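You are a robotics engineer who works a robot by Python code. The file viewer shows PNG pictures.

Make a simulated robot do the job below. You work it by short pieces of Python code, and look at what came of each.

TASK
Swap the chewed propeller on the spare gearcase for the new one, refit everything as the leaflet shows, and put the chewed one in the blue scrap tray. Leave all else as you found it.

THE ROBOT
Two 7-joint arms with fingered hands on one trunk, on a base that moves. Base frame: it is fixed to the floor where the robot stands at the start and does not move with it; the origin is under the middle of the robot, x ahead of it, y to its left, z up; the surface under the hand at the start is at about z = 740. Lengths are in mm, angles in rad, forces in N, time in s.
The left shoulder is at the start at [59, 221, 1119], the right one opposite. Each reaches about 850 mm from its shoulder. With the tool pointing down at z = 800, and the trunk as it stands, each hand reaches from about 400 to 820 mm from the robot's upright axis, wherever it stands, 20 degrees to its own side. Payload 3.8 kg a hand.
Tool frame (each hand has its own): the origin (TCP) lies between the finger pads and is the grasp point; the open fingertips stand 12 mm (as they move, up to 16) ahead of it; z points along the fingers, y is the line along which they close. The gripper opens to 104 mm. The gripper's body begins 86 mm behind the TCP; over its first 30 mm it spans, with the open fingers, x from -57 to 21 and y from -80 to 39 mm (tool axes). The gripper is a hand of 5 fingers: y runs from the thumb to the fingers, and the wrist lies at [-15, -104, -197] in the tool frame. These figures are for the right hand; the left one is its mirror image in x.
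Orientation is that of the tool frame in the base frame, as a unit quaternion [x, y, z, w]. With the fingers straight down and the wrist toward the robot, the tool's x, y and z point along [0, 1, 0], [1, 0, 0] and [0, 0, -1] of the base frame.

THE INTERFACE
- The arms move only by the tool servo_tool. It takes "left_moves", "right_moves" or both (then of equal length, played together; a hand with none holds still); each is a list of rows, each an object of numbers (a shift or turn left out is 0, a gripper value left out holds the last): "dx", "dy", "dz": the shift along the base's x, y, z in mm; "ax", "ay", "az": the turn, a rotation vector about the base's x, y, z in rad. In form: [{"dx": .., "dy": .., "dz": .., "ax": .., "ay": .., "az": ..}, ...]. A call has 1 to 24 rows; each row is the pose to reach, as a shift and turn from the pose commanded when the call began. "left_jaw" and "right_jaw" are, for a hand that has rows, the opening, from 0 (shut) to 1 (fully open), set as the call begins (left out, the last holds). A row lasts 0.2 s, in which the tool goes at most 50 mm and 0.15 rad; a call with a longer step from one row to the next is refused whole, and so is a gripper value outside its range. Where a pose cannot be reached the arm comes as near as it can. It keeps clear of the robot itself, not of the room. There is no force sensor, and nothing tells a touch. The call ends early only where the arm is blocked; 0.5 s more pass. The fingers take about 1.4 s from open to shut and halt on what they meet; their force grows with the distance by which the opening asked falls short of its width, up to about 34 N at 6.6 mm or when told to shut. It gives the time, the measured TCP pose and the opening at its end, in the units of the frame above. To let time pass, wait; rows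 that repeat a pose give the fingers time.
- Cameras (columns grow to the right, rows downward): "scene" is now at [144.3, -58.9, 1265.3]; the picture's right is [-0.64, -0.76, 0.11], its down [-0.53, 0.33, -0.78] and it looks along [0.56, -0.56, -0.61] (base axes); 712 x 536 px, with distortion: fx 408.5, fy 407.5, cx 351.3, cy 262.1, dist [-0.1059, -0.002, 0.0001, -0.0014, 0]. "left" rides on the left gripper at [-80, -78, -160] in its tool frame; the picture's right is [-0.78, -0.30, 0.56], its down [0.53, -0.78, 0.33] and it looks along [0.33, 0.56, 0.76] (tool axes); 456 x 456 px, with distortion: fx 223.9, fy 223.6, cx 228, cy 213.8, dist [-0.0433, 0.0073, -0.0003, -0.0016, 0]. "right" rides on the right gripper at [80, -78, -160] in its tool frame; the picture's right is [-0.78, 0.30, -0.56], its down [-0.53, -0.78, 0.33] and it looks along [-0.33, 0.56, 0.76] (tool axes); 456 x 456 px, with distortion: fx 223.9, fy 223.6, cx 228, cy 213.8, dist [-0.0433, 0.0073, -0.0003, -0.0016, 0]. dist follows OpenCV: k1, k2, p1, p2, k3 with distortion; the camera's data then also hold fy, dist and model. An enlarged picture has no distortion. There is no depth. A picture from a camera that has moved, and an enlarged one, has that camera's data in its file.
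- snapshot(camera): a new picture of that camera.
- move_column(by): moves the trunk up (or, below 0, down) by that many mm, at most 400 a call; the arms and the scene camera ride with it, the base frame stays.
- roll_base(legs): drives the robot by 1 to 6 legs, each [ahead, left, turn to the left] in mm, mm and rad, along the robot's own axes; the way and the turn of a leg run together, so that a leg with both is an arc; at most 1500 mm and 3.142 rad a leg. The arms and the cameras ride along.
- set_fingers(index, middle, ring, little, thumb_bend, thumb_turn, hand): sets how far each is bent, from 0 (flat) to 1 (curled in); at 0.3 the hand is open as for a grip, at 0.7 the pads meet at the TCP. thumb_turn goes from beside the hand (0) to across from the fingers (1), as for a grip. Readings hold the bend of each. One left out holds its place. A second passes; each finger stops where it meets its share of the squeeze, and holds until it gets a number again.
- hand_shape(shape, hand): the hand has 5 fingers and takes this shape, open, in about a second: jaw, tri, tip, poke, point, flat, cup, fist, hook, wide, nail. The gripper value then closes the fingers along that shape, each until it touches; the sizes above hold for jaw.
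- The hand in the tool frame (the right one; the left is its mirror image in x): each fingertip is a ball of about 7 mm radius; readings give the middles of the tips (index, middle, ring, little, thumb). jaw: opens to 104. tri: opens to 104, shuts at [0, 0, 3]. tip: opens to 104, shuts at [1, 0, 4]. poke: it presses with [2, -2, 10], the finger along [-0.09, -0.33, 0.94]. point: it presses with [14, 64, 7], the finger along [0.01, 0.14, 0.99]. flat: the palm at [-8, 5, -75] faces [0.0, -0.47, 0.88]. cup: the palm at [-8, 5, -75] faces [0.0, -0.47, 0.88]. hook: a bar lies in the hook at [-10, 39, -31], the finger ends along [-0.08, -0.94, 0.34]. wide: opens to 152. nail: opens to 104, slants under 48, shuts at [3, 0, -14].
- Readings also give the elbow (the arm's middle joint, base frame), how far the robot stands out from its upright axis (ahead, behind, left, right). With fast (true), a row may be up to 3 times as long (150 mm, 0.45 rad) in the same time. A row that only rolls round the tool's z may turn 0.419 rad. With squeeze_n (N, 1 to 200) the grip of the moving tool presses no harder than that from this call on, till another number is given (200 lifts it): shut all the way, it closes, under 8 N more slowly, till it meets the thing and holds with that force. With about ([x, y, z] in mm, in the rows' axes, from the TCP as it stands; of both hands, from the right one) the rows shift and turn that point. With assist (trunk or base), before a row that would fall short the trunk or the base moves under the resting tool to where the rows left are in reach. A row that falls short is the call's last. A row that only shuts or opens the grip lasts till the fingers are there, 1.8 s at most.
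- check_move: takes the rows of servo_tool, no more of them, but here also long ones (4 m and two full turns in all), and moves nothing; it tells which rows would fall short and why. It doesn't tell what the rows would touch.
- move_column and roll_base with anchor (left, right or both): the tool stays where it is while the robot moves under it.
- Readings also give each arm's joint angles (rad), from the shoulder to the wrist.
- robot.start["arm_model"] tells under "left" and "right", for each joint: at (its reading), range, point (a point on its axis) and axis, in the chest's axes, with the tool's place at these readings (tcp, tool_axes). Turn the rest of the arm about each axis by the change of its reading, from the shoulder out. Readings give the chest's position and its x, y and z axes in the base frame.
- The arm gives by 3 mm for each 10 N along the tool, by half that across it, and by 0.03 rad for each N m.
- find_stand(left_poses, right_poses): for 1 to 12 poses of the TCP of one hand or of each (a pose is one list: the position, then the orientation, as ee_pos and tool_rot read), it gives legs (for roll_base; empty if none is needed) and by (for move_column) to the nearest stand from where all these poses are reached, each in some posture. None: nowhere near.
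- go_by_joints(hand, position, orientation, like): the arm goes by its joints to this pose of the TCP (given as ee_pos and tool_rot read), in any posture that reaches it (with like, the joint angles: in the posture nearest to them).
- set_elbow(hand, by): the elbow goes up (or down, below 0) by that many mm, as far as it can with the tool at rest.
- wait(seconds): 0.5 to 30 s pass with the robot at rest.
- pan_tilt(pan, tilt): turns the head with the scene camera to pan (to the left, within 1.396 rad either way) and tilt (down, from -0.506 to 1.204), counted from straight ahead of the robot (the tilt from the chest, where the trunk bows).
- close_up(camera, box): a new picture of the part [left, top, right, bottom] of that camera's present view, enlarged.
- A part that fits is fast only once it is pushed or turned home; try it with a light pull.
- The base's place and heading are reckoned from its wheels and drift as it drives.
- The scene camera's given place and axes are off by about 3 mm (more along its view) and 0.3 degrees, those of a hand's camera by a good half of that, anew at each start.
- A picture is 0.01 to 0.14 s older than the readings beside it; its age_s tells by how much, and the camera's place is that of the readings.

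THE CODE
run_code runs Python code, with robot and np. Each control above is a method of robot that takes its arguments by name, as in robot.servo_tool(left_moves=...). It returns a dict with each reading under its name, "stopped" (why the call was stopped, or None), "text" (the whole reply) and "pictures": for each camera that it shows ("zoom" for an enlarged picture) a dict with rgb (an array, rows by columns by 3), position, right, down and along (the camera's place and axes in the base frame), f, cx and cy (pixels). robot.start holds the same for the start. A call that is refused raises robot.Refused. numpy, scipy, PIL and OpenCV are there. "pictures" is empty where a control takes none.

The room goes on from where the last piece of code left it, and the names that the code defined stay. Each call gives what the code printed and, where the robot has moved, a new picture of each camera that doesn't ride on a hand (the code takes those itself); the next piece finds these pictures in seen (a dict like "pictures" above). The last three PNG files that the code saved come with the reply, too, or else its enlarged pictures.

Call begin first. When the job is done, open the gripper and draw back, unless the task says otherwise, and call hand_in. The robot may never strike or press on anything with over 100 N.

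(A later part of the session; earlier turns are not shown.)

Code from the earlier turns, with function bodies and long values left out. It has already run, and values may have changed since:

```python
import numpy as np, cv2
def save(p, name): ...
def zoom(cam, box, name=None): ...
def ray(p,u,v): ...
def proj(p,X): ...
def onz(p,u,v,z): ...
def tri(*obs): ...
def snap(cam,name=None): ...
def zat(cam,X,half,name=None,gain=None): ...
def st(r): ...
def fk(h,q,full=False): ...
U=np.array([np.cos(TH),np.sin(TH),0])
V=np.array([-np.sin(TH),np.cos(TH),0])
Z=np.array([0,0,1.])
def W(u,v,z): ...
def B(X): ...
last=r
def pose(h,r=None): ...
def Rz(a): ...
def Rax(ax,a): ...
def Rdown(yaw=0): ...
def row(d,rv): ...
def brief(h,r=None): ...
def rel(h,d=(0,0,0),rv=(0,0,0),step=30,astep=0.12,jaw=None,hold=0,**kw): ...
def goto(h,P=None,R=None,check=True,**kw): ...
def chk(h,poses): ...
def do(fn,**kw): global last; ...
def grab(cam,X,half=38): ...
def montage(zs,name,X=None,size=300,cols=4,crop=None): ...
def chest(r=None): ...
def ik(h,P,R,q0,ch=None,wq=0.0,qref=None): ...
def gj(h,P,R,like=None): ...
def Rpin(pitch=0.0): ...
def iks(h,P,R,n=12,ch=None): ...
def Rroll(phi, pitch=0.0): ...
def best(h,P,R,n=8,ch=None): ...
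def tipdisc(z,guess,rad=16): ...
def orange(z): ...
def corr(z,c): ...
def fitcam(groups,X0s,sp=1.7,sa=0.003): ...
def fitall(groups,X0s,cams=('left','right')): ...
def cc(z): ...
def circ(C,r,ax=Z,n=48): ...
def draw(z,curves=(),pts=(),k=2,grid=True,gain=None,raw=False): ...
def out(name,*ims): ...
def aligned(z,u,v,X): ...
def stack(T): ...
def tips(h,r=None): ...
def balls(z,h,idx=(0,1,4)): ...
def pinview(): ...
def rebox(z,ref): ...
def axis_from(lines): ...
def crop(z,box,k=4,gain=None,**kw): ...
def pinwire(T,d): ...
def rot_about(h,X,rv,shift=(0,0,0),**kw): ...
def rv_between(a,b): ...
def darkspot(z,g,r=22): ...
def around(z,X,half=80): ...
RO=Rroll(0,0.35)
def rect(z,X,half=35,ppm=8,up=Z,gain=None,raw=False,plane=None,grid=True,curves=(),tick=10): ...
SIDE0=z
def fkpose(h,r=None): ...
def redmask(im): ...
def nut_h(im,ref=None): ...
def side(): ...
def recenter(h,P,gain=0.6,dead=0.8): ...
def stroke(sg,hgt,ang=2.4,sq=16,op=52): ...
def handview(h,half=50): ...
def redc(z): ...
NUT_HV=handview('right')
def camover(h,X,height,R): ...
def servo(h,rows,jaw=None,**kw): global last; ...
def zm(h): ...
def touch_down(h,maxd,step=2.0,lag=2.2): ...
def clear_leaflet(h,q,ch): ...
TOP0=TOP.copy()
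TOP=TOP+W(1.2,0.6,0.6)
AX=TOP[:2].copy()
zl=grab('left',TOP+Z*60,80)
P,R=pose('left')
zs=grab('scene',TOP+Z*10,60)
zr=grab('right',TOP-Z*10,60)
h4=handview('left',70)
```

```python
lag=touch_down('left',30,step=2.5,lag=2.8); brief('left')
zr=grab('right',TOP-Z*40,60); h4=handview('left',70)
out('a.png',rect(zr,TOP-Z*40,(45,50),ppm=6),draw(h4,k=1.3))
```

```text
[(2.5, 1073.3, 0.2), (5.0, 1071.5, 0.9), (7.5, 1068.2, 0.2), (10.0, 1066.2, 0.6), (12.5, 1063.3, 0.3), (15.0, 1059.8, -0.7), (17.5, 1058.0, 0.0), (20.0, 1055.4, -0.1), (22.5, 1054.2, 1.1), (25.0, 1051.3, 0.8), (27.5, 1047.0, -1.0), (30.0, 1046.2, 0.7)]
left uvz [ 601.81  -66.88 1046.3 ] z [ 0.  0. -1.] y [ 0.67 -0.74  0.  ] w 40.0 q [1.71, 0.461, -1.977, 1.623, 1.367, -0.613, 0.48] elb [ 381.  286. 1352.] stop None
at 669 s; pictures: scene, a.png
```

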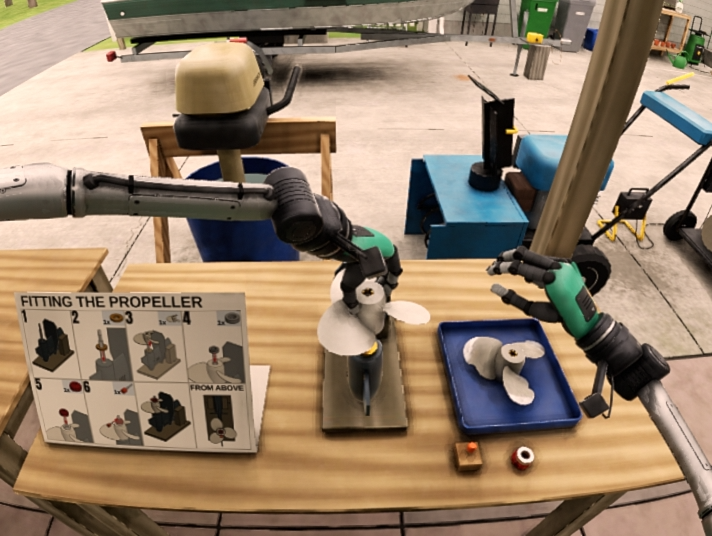

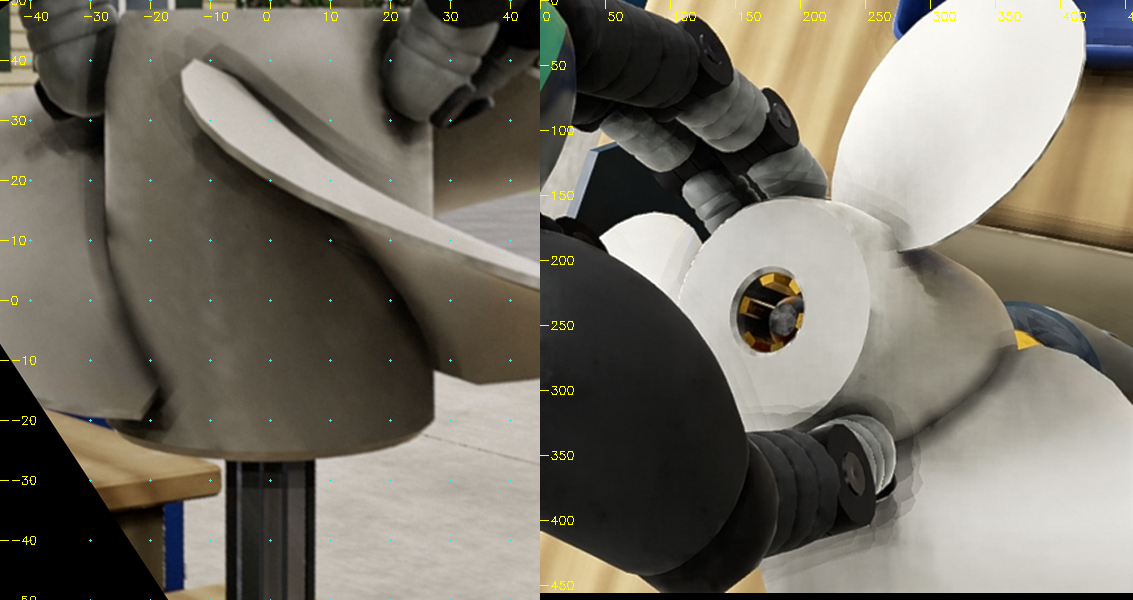

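```python
lag=touch_down('left',48,step=6,lag=3); brief('left')
if lag<3: lag=touch_down('left',22,step=2,lag=3); brief('left')
zr=grab('right',TOP-Z*80,90); h4=handview('left',70)
out('a.png',rect(zr,TOP-Z*75,(55,80),ppm=5),draw(h4,k=1.3))
```

```text
[(6.0, 1039.5, -0.7), (12.0, 1033.8, -0.4), (18.0, 1027.8, -0.4), (24.0, 1020.6, -1.6), (30.0, 1014.9, -1.2), (36.0, 1009.1, -1.1), (42.0, 1003.9, -0.3), (48.0, 997.5, -0.6)]
left uvz [601.33 -67.83 997.6 ] z [ 0.  0. -1.] y [ 0.67 -0.74  0.  ] w 39.7 q [1.613, 0.428, -2.0, 1.56, 1.274, -0.553, 0.511] elb [ 383.  276. 1327.] stop None
[(2.0, 994.8, -0.7), (4.0, 993.4, -0.1), (6.0, 991.3, -0.2), (8.0, 990.6, 1.0), (10.0, 990.5, 3.0), (12.0, 991.5, 6.0)]
left uvz [601.48 -68.2  991.7 ] z [ 0.01 -0.   -1.  ] y [ 0.67 -0.74  0.  ] w 40.3 q [1.597, 0.419, -2.014, 1.543, 1.253, -0.532, 0.524] elb [ 385.  273. 1328.] stop None
at 677 s; pictures: scene, a.png
```

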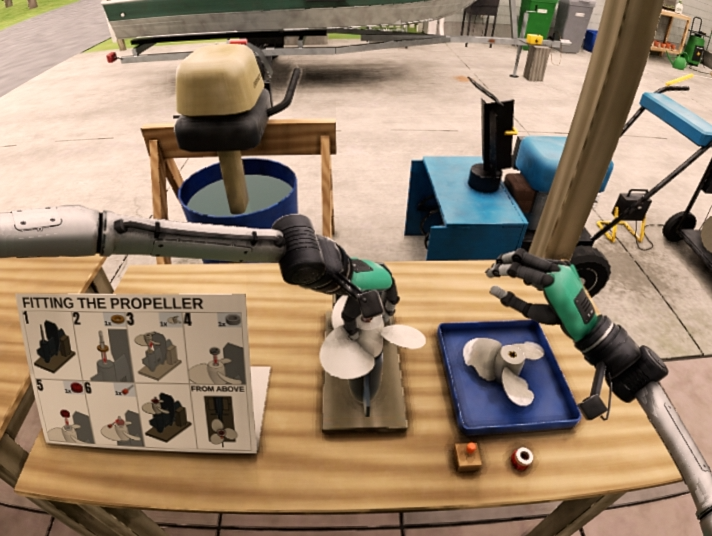

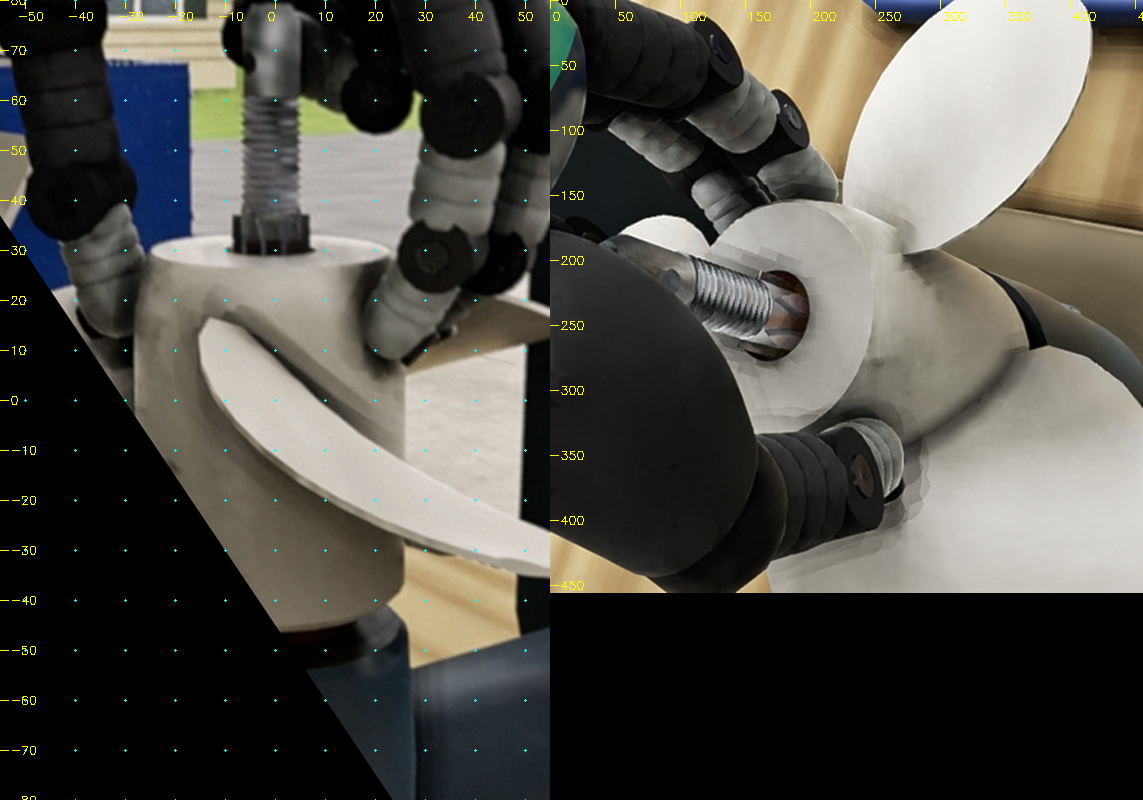

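```python
rel('left',Z*4.5)
servo('left',[row((0,0,0),(0,0,0))],jaw=66/104); brief('left')
rel('left',Z*30,step=6); rel('left',Z*70,step=20)
goto('left',W(580,60,1130),Rdown(-0.2),jaw=20/104); brief('left')
goto('left',W(530,60,1090),Rroll(0,0.8)); brief('left')
goto('left',W(500,59,1050),RO); do('wait',seconds=0.5); brief('left')
z=grab('left',TOP-Z*25,42)
out('a.png',rect(SIDE0,TOP0-Z*20,(32,36),ppm=10),rect(z,TOP-Z*20,(32,36),ppm=10))
```

```text
left uvz [600.03 -67.81 990.7 ] z [ 0.01  0.   -1.  ] y [ 0.67 -0.74  0.  ] w 67.4 q [1.597, 0.421, -2.012, 1.548, 1.251, -0.536, 0.525] elb [ 385.  277. 1325.] stop None
left uvz [ 579.86   59.12 1132.  ] z [-0.  0. -1.] y [ 0.98 -0.2  -0.  ] w 20.2 q [1.99, 0.792, -2.018, 2.007, 1.161, -0.998, 1.183] elb [ 317.  371. 1405.] stop None
left uvz [ 530.    60.1 1087.3] z [ 0.7   0.   -0.72] y [0.72 0.   0.7 ] w 20.3 q [1.534, 0.778, -2.201, 2.351, -0.33, -1.625, 2.011] elb [ 331.  367. 1304.] stop None
left uvz [ 500.66   59.63 1050.5 ] z [ 0.94 -0.   -0.35] y [ 0.35 -0.01  0.94] w 20.3 q [1.098, 0.691, -2.19, 2.07, -1.058, -1.868, 2.028] elb [ 310.  348. 1205.] stop None
at 688 s; pictures: scene, a.png
```

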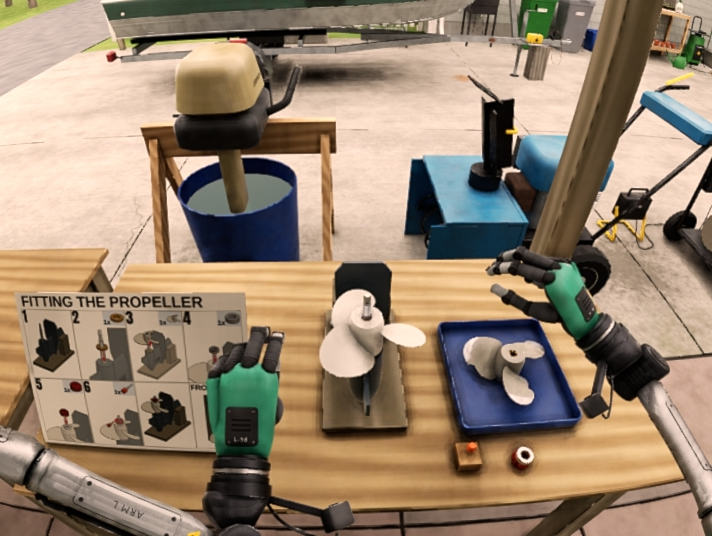

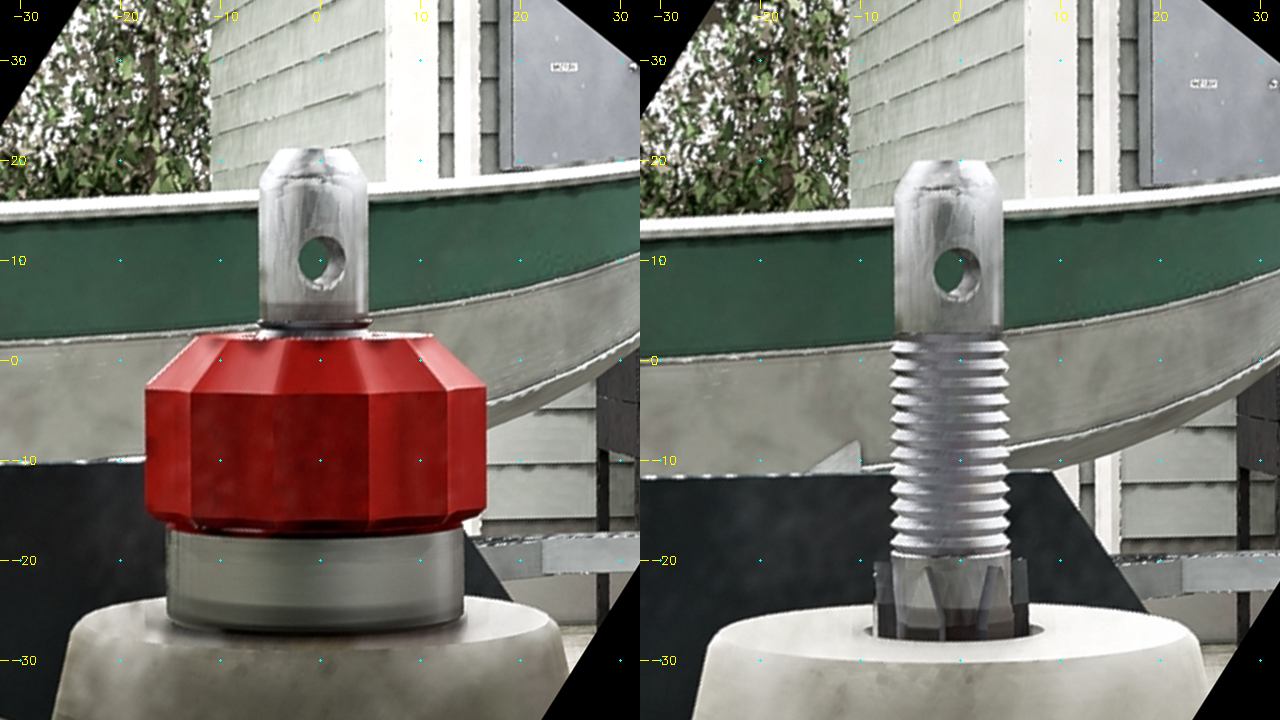

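```python
goto('right',W(520,-340,1080),Rdown(0.9),jaw=46/104); brief('right')
SPT=W(476.3,-347,766.7)
goto('right',W(476.3,-347,800),Rdown(0.9)); do('wait',seconds=0.5); brief('right')
zr=grab('right',SPT,45); zs=grab('scene',SPT,45)
out('a.png',rect(zr,SPT,(35,35),ppm=9,plane=(-V,U)),rect(zs,SPT,(35,35),ppm=9,plane=(-V,U)))
```

```text
right uvz [ 520.06 -338.75 1078.7 ] z [ 0.  0. -1.] y [0.62 0.78 0.  ] w 45.1 q [0.4, 1.36, -0.438, 1.932, 1.693, -1.026, -0.545] elb [ 158. -549. 1271.] stop None
right uvz [ 476.11 -349.51  801.9 ] z [-0. -0. -1.] y [ 0.63  0.78 -0.  ] w 45.1 q [0.12, 1.025, -0.663, 1.515, 1.59, -0.62, -1.002] elb [ 146. -501. 1168.] stop None
at 694 s; pictures: scene, a.png
```

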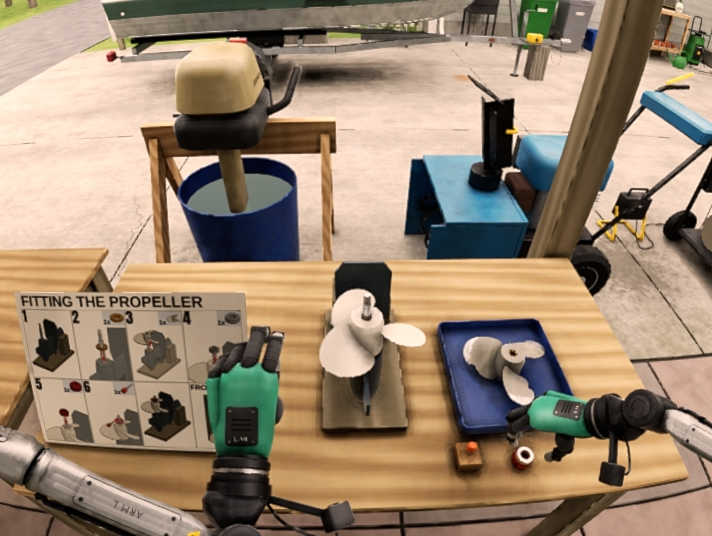

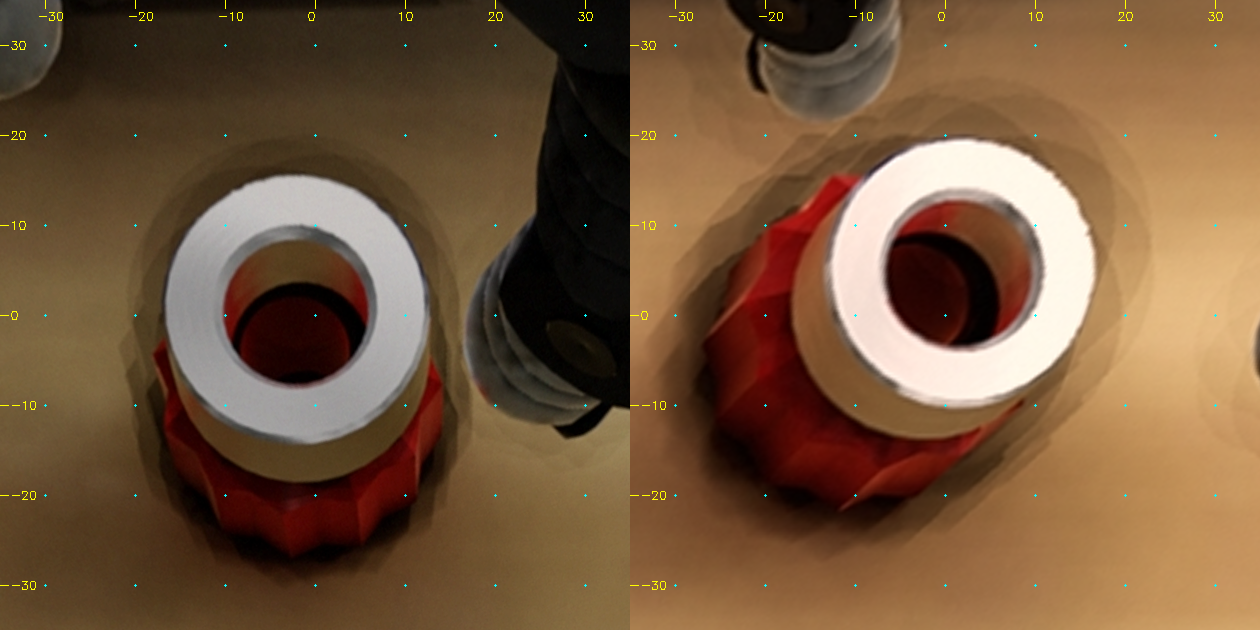

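```python
goto('right',W(477.2,-345.4,780),None,step=8); goto('right',W(477.2,-345.4,768),None,step=4); do('wait',seconds=0.5); brief('right'); print(B(fkpose('right')[0]))
hv=handview('right'); zs=grab('scene',SPT,45)
out('a.png',draw(hv,k=1.4),rect(zs,SPT,(40,35),ppm=9))
```

```text
right uvz [ 476.75 -345.48  767.5 ] z [-0. -0. -1.] y [ 0.63  0.78 -0.  ] w 45.1 q [0.134, 0.927, -0.672, 1.389, 1.6, -0.614, -1.105] elb [ 150. -484. 1143.] stop None
[ 477.54 -347.15  768.19]
at 696 s; pictures: scene, a.png
```

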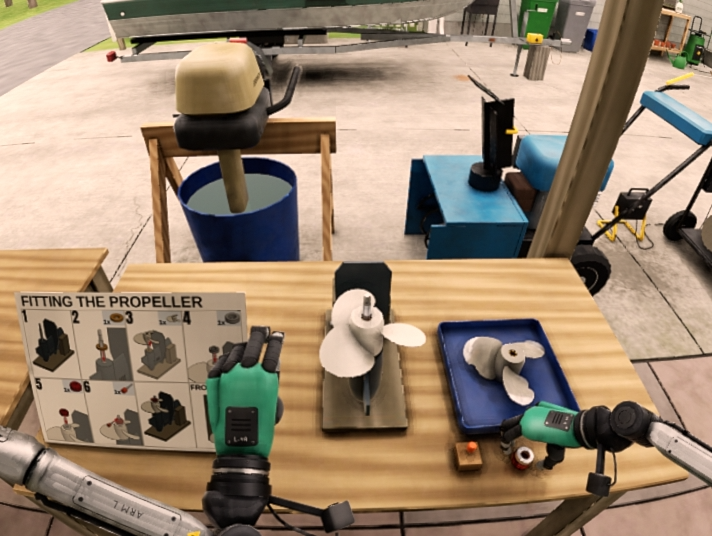

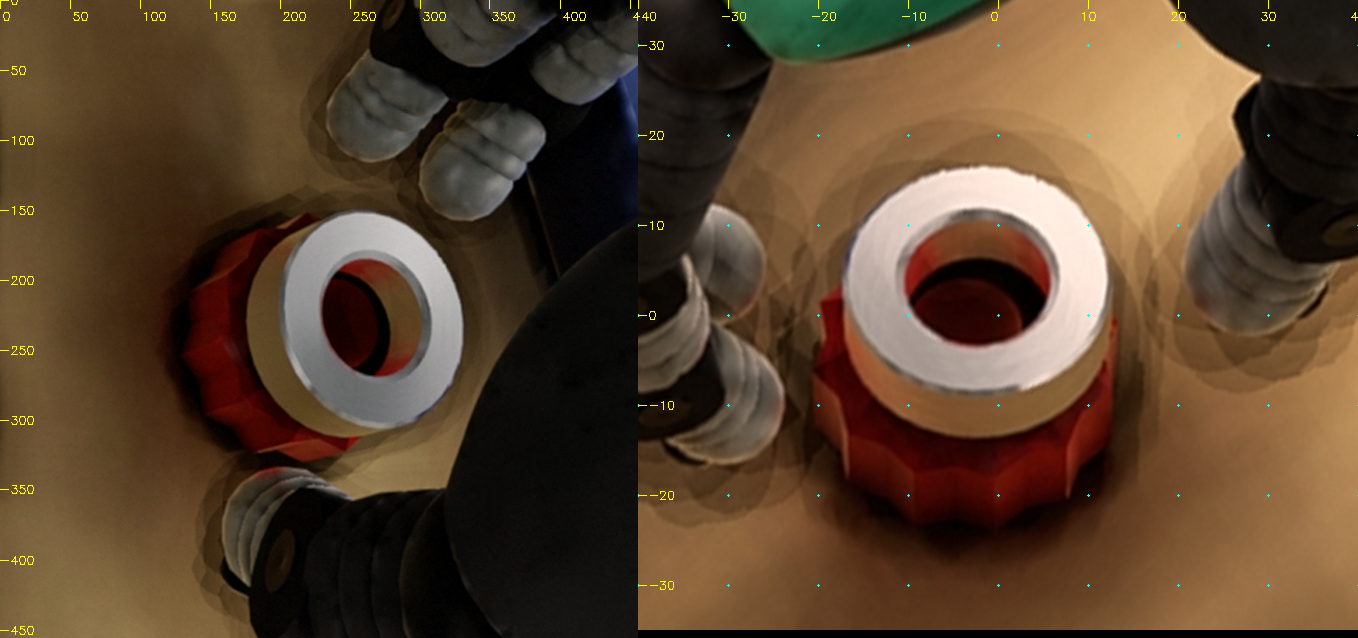

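```python
rel('right',-Z*0.9)
servo('right',[row((0,0,0),(0,0,0))],jaw=0,squeeze_n=10); do('wait',seconds=1); brief('right'); print(last['right_fingertips'])
h0=handview('right')
rel('right',Z*10,step=3); do('wait',seconds=2); brief('right'); print(last['right_fingertips'])
h1=handview('right'); zs=grab('scene',SPT,45)
out('a.png',draw(h0,k=1.1),draw(h1,k=1.1),rect(zs,SPT,(30,30),ppm=8))
```

```text
right uvz [ 476.81 -345.35  767.3 ] z [-0. -0. -1.] y [ 0.63  0.78 -0.  ] w 22.0 q [0.134, 0.925, -0.672, 1.388, 1.602, -0.614, -1.107] elb [ 150. -484. 1143.] stop None
[[8.7, 17.7, 3.2], [-7.9, 18.4, 2.9], [-25.3, -5.5, -63.7], [-36.2, -6.5, -69.9], [-0.1, -20.3, 3.3]]
right uvz [ 478.35 -345.16  776.6 ] z [-0. -0. -1.] y [ 0.63  0.78 -0.  ] w 21.9 q [0.131, 0.951, -0.67, 1.424, 1.592, -0.618, -1.07] elb [ 151. -489. 1148.] stop None
[[8.7, 17.7, 3.2], [-7.9, 18.4, 2.9], [-25.0, -3.8, -65.0], [-37.0, -6.1, -70.7], [-0.1, -20.3, 3.3]]
at 703 s; pictures: scene, a.png
```

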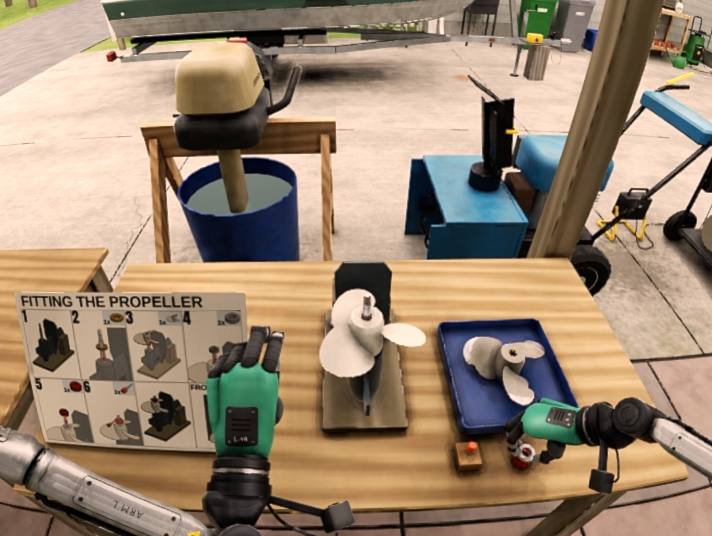

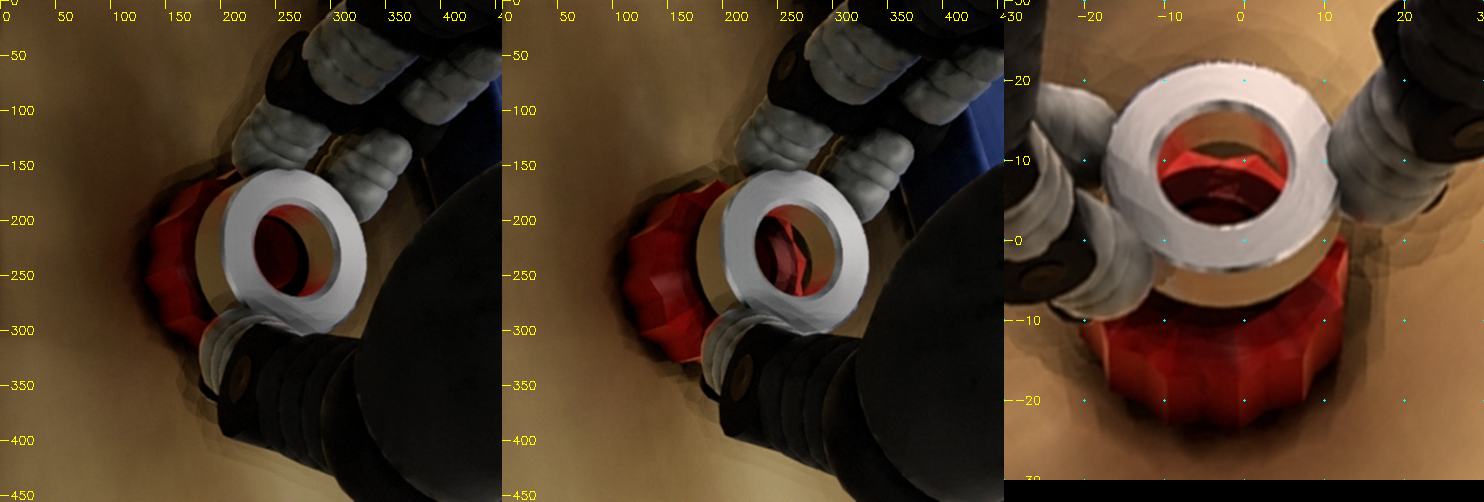

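```python
rel('right',Z*30,step=10)
goto('right',W(520,-320,1075),None,step=35)
goto('right',np.r_[AX,1075],Rdown(0.9),step=30); brief('right')
goto('right',np.r_[AX,1060],None,step=6); do('wait',seconds=0.5); brief('right')
def views(X,half=(35,30),ppm=9):
    z=grab('left',X,42); zs=grab('scene',X,45); zr=handview('right')
    out('a.png',rect(z,X,half,ppm=ppm),rect(zs,X,half,ppm=ppm)); out('b.png',rect(zr,X,half,ppm=ppm))
    return z,zs,zr
z,zs,zr=views(TOP+Z*3)
```

```text
right uvz [ 608.38  -68.23 1074.4 ] z [ 0.  0. -1.] y [0.62 0.79 0.  ] w 22.0 q [0.918, 0.49, -0.873, 1.653, 1.023, -1.258, -0.052] elb [ 328. -381. 1178.] stop None
right uvz [ 604.8   -64.93 1061.4 ] z [ 0.    0.01 -1.  ] y [0.62 0.79 0.01] w 22.0 q [0.892, 0.492, -0.881, 1.658, 1.005, -1.232, -0.051] elb [ 327. -381. 1169.] stop None
at 710 s; pictures: scene, a.png, b.png
```

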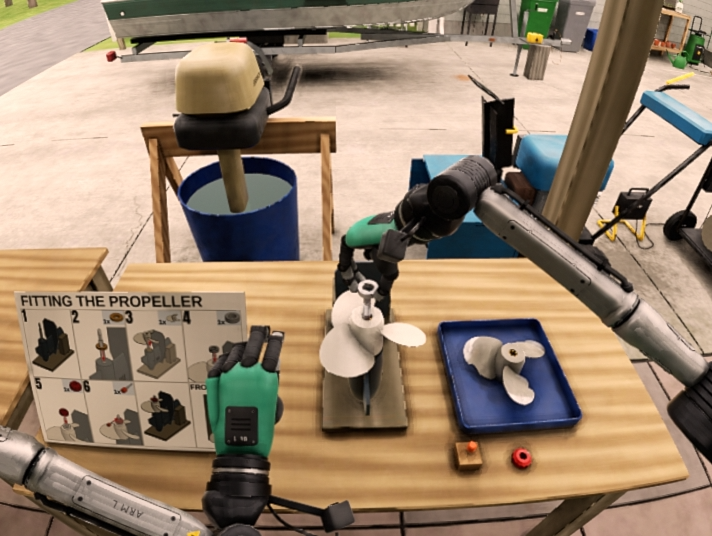

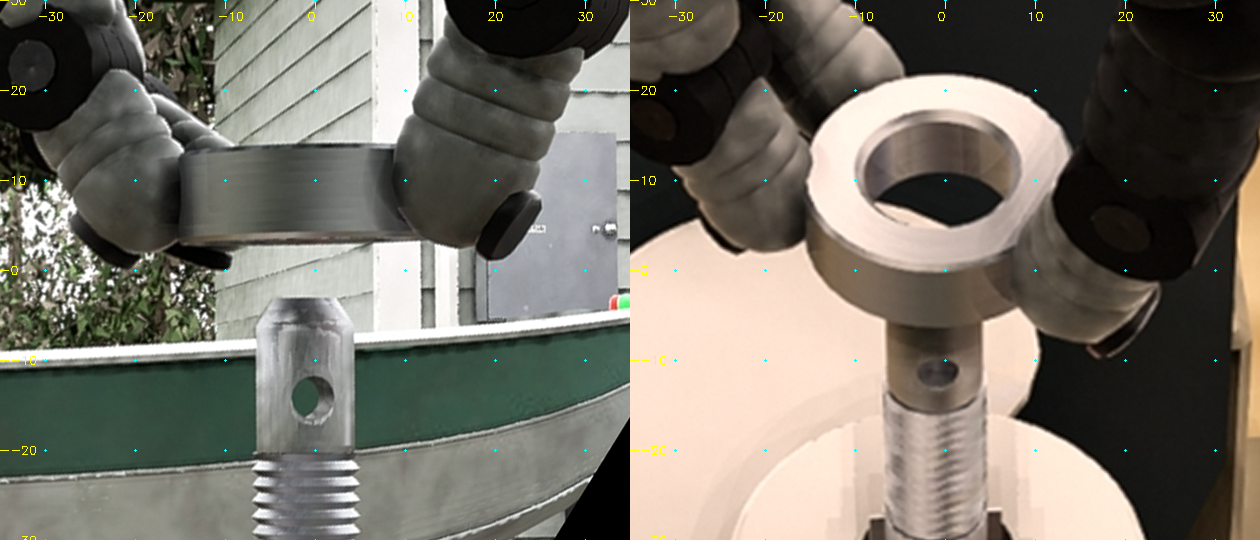

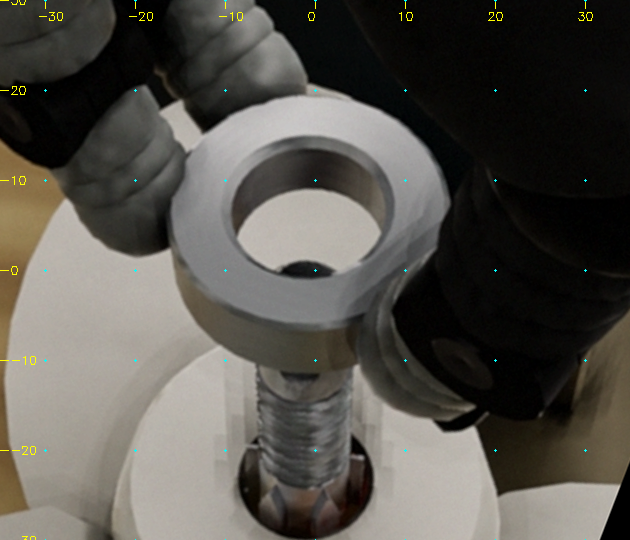

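```python
rel('right',W(2.2,0.6,-3),step=2)
lag=touch_down('right',36,step=4,lag=2.5); brief('right')
z,zs,zr=views(TOP-Z*30)
```

```text
[(4.0, 1053.9, 0.7), (8.0, 1049.8, 0.6), (12.0, 1046.1, 0.9), (16.0, 1041.9, 0.8), (20.0, 1036.7, -0.4), (24.0, 1032.5, -0.6), (28.0, 1028.2, -0.9), (32.0, 1025.4, 0.2), (36.0, 1020.8, -0.3)]
right uvz [ 605.95  -65.11 1020.1 ] z [ 0.    0.01 -1.  ] y [0.62 0.79 0.01] w 21.7 q [0.834, 0.487, -0.904, 1.614, 0.974, -1.154, -0.086] elb [ 312. -379. 1158.] stop None
at 717 s; pictures: scene, a.png, b.png
```

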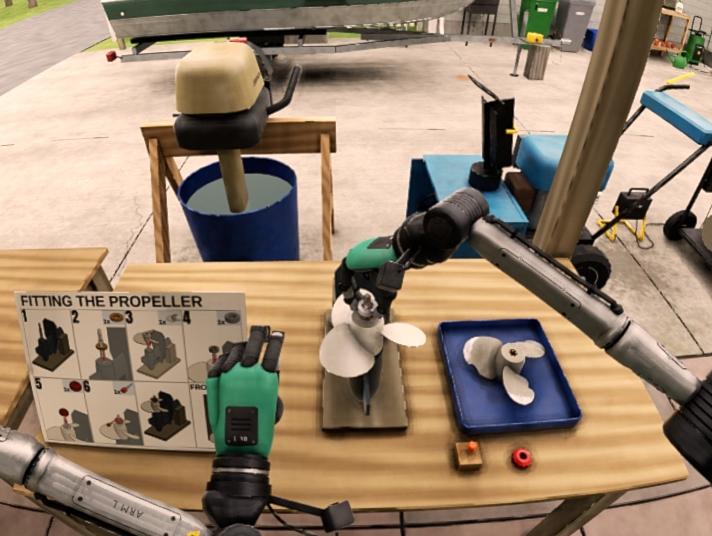

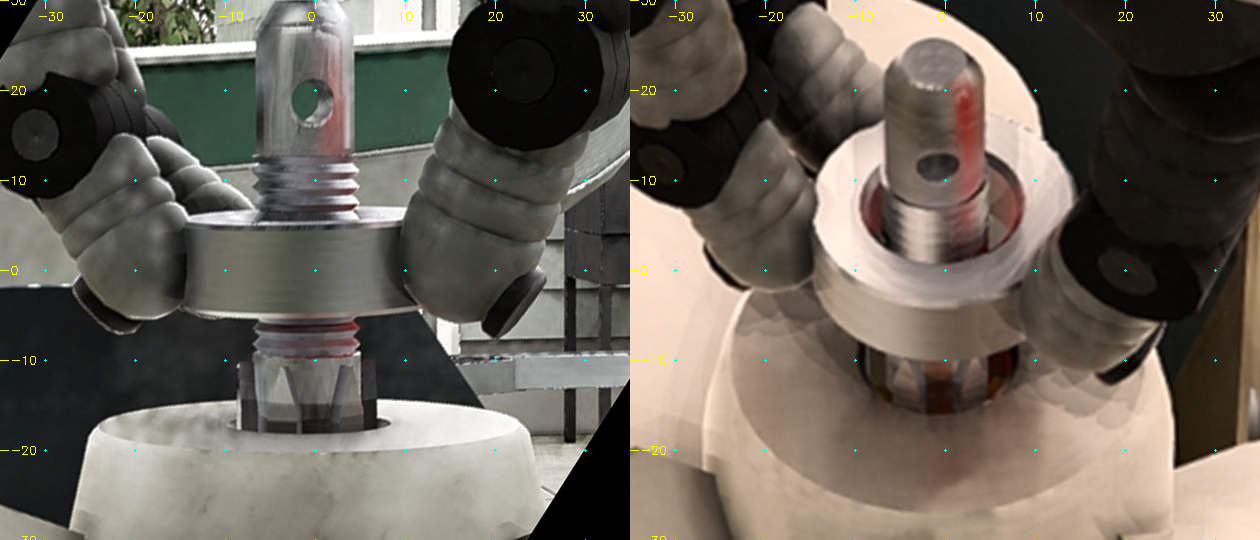

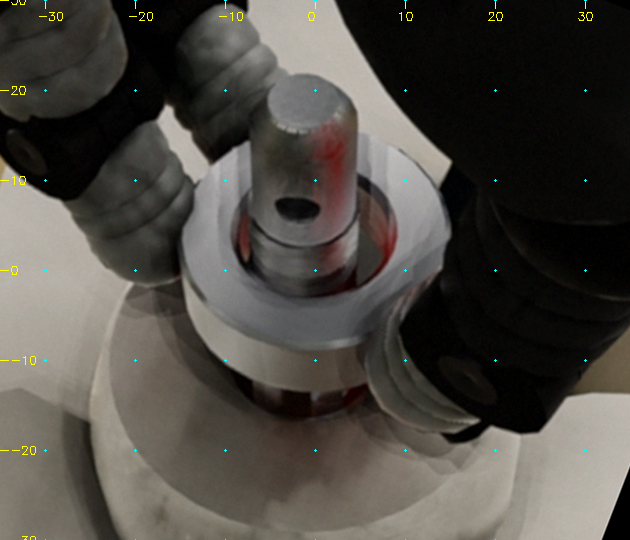

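```python
rel('right',W(-0.5,1.2,0))
lag=touch_down('right',10,step=2,lag=2.5); brief('right')
z,zs,zr=views(TOP-Z*35)
```

```text
[(2.0, 1020.3, 0.8), (4.0, 1017.6, 0.0), (6.0, 1015.4, -0.1), (8.0, 1012.8, -0.8), (10.0, 1011.0, -0.6)]
right uvz [ 604.29  -63.4  1010.5 ] z [ 0.    0.01 -1.  ] y [0.62 0.79 0.01] w 22.0 q [0.82, 0.482, -0.913, 1.606, 0.96, -1.136, -0.087] elb [ 312. -376. 1156.] stop None
at 721 s; pictures: scene, a.png, b.png
```

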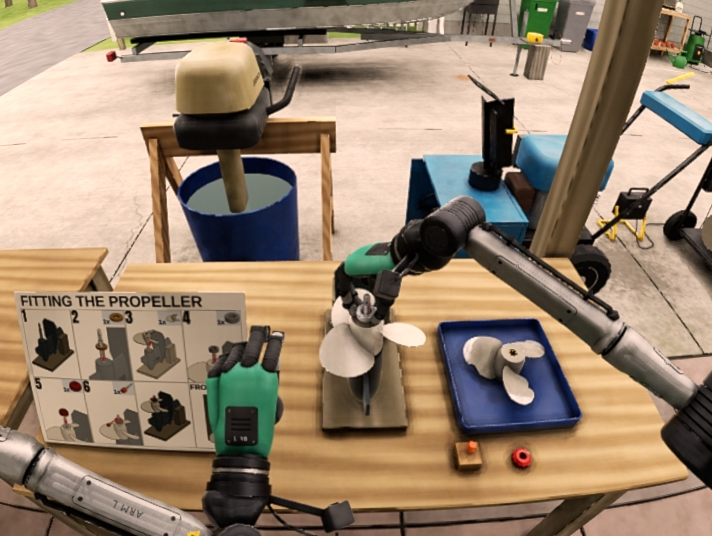

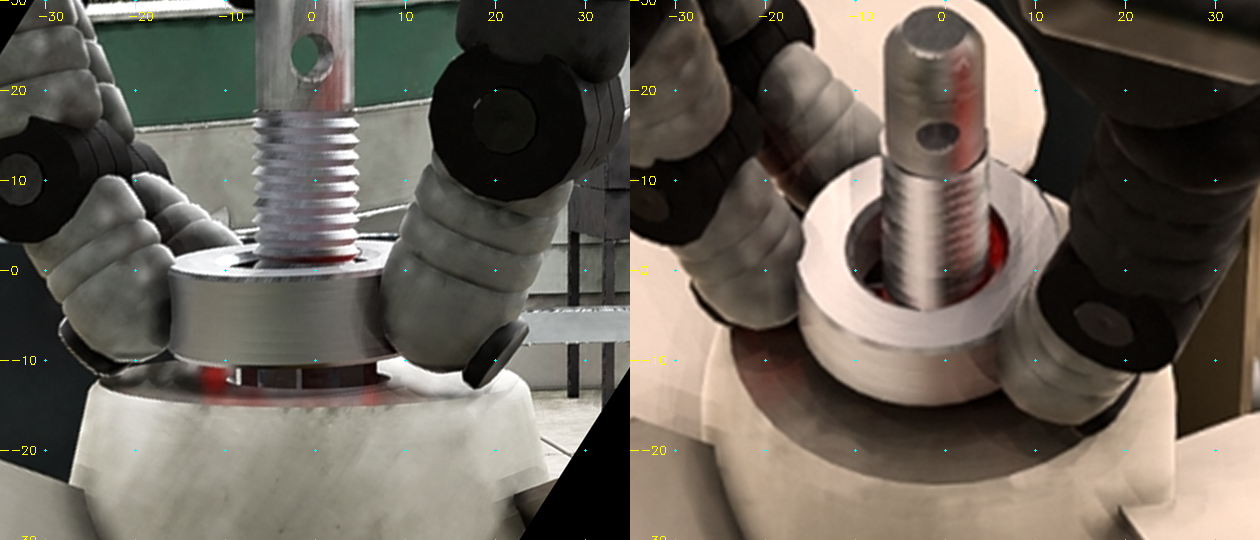

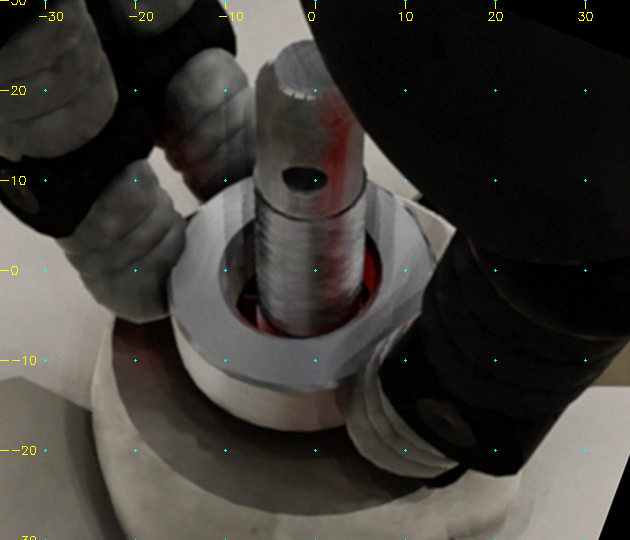

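```python
AXR=0.5*(pose('right')[0]+fkpose('right')[0])[:2]; print(B(np.r_[AXR,0]))
servo('right',[row((0,0,0),(0,0,0))],jaw=52/104)
rel('right',Z*65,step=12)
z=grab('left',TOP-Z*25,42); SIDE1=z
out('a.png',rect(SIDE0,TOP0-Z*20,(32,36),ppm=10),rect(z,TOP-Z*20,(32,36),ppm=10))
goto('right',W(520,-320,1075),None,step=40)
goto('right',W(476.5,-345.5,790),Rdown(0.9),step=35); 
goto('right',W(476.5,-345.5,765),None,step=10);do('wait',seconds=0.5); brief('right')
NT=W(476.5,-345.5,756.7); zr=grab('right',NT,45)
out('b.png',rect(zr,NT,(35,35),ppm=9,plane=(-V,U)))
```

```text
[604.08 -63.58   0.  ]
right uvz [ 477.34 -344.81  767.  ] z [-0. -0. -1.] y [ 0.62  0.79 -0.  ] w 52.3 q [0.131, 0.927, -0.668, 1.391, 1.604, -0.62, -1.115] elb [ 150. -484. 1141.] stop None
at 730 s; pictures: scene, a.png, b.png
```

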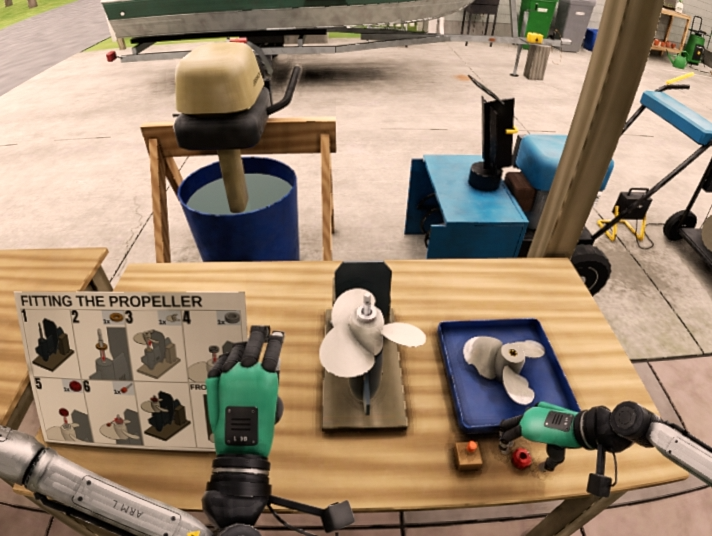

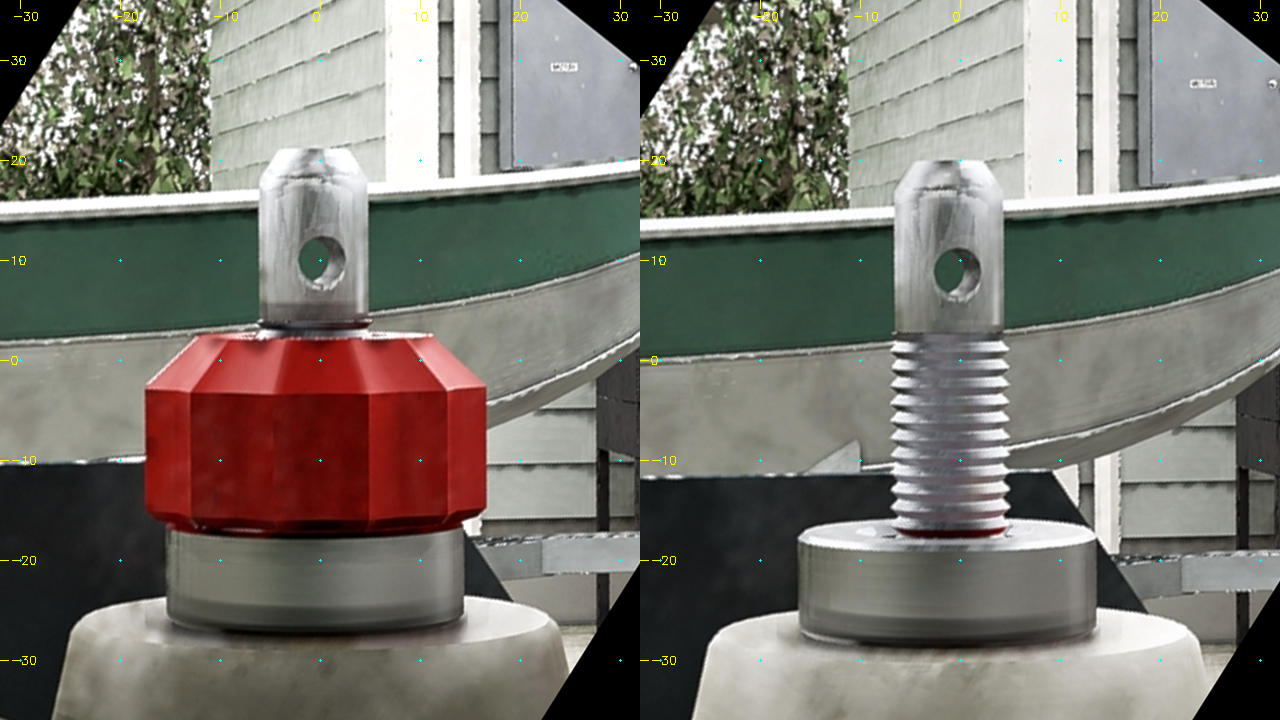

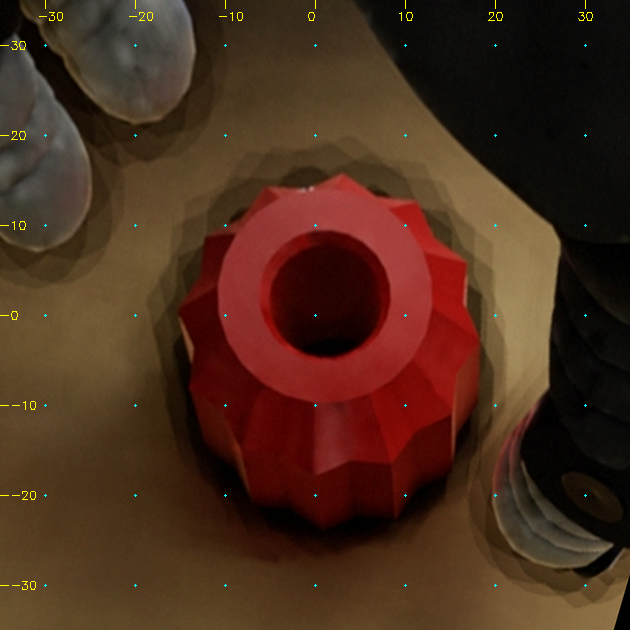

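```python
goto('right',W(478,-346,753.5),None,step=4); do('wait',seconds=0.5); brief('right'); print(B(fkpose('right')[0]))
hv=handview('right')
out('a.png',draw(NUT_HV,k=1.4),draw(hv,k=1.4))
```

```text
right uvz [ 476.86 -345.22  753.6 ] z [ 0.  0. -1.] y [0.62 0.79 0.  ] w 52.3 q [0.138, 0.887, -0.667, 1.333, 1.618, -0.621, -1.168] elb [ 154. -477. 1135.] stop None
[ 477.32 -346.64  753.37]
at 731 s; pictures: scene, a.png
```

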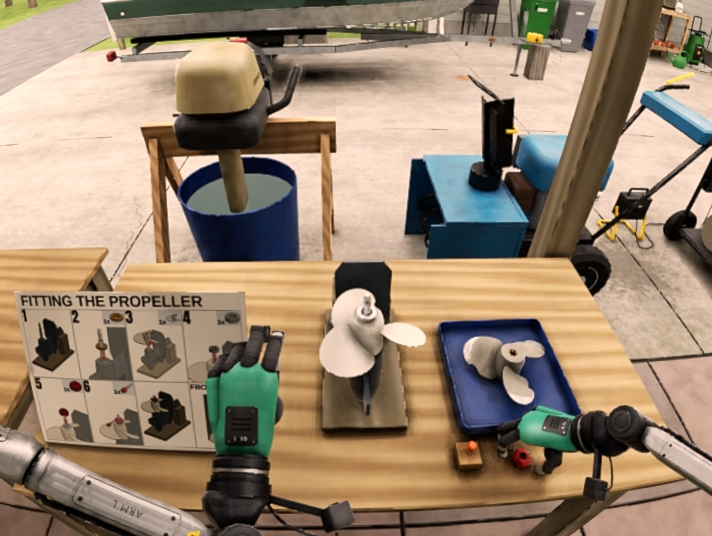

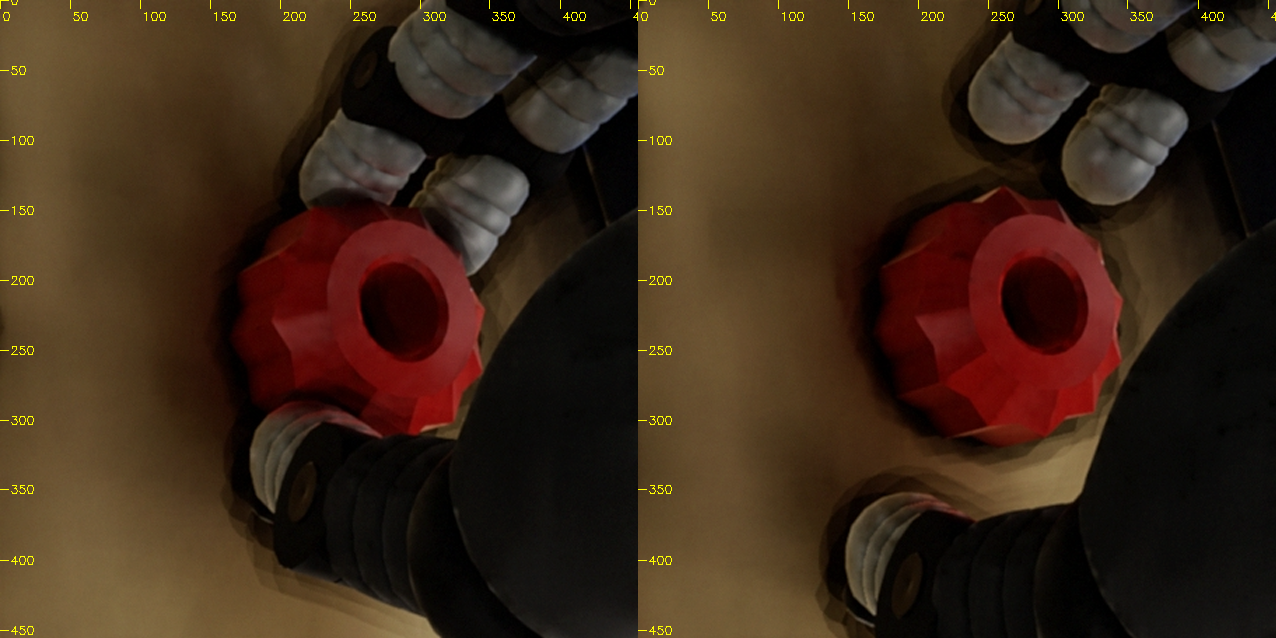

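```python
rel('right',W(0.6,0.3,-0.6))
servo('right',[row((0,0,0),(0,0,0))],jaw=0,squeeze_n=12); do('wait',seconds=1); brief('right'); print(last['right_fingertips'])
rel('right',Z*40,step=8); h1=handview('right')
goto('right',W(520,-320,1080),None,step=35)
AXR=W(604.6,-64.2,0)[:2]
goto('right',np.r_[AXR,1080],Rdown(1.8),step=30); brief('right')
goto('right',np.r_[AXR,1063],Rdown(1.8),step=6); do('wait',seconds=0.5); brief('right')
z,zs,zr=views(TOP+Z*5)
```

```text
right uvz [ 478.16 -346.85  753.  ] z [-0. -0. -1.] y [ 0.62  0.79 -0.  ] w 25.2 q [0.141, 0.883, -0.667, 1.328, 1.618, -0.623, -1.171] elb [ 155. -479. 1134.] stop None
[[8.7, 17.5, 4.1], [-8.7, 20.1, 2.9], [-25.2, -5.4, -64.9], [-36.3, -5.8, -69.7], [-0.9, -21.4, 2.5]]
right uvz [ 604.89  -63.81 1079.2 ] z [ 0.  0. -1.] y [-0.22  0.98  0.  ] w 25.5 q [1.086, 0.298, -0.859, 1.173, 1.494, -1.559, -1.11] elb [ 366. -325. 1210.] stop None
right uvz [ 606.1  -64.4 1063.1] z [-0.  0. -1.] y [-0.23  0.97  0.  ] w 25.5 q [1.063, 0.297, -0.866, 1.159, 1.485, -1.543, -1.141] elb [ 364. -326. 1208.] stop None
at 743 s; pictures: scene, a.png, b.png
```

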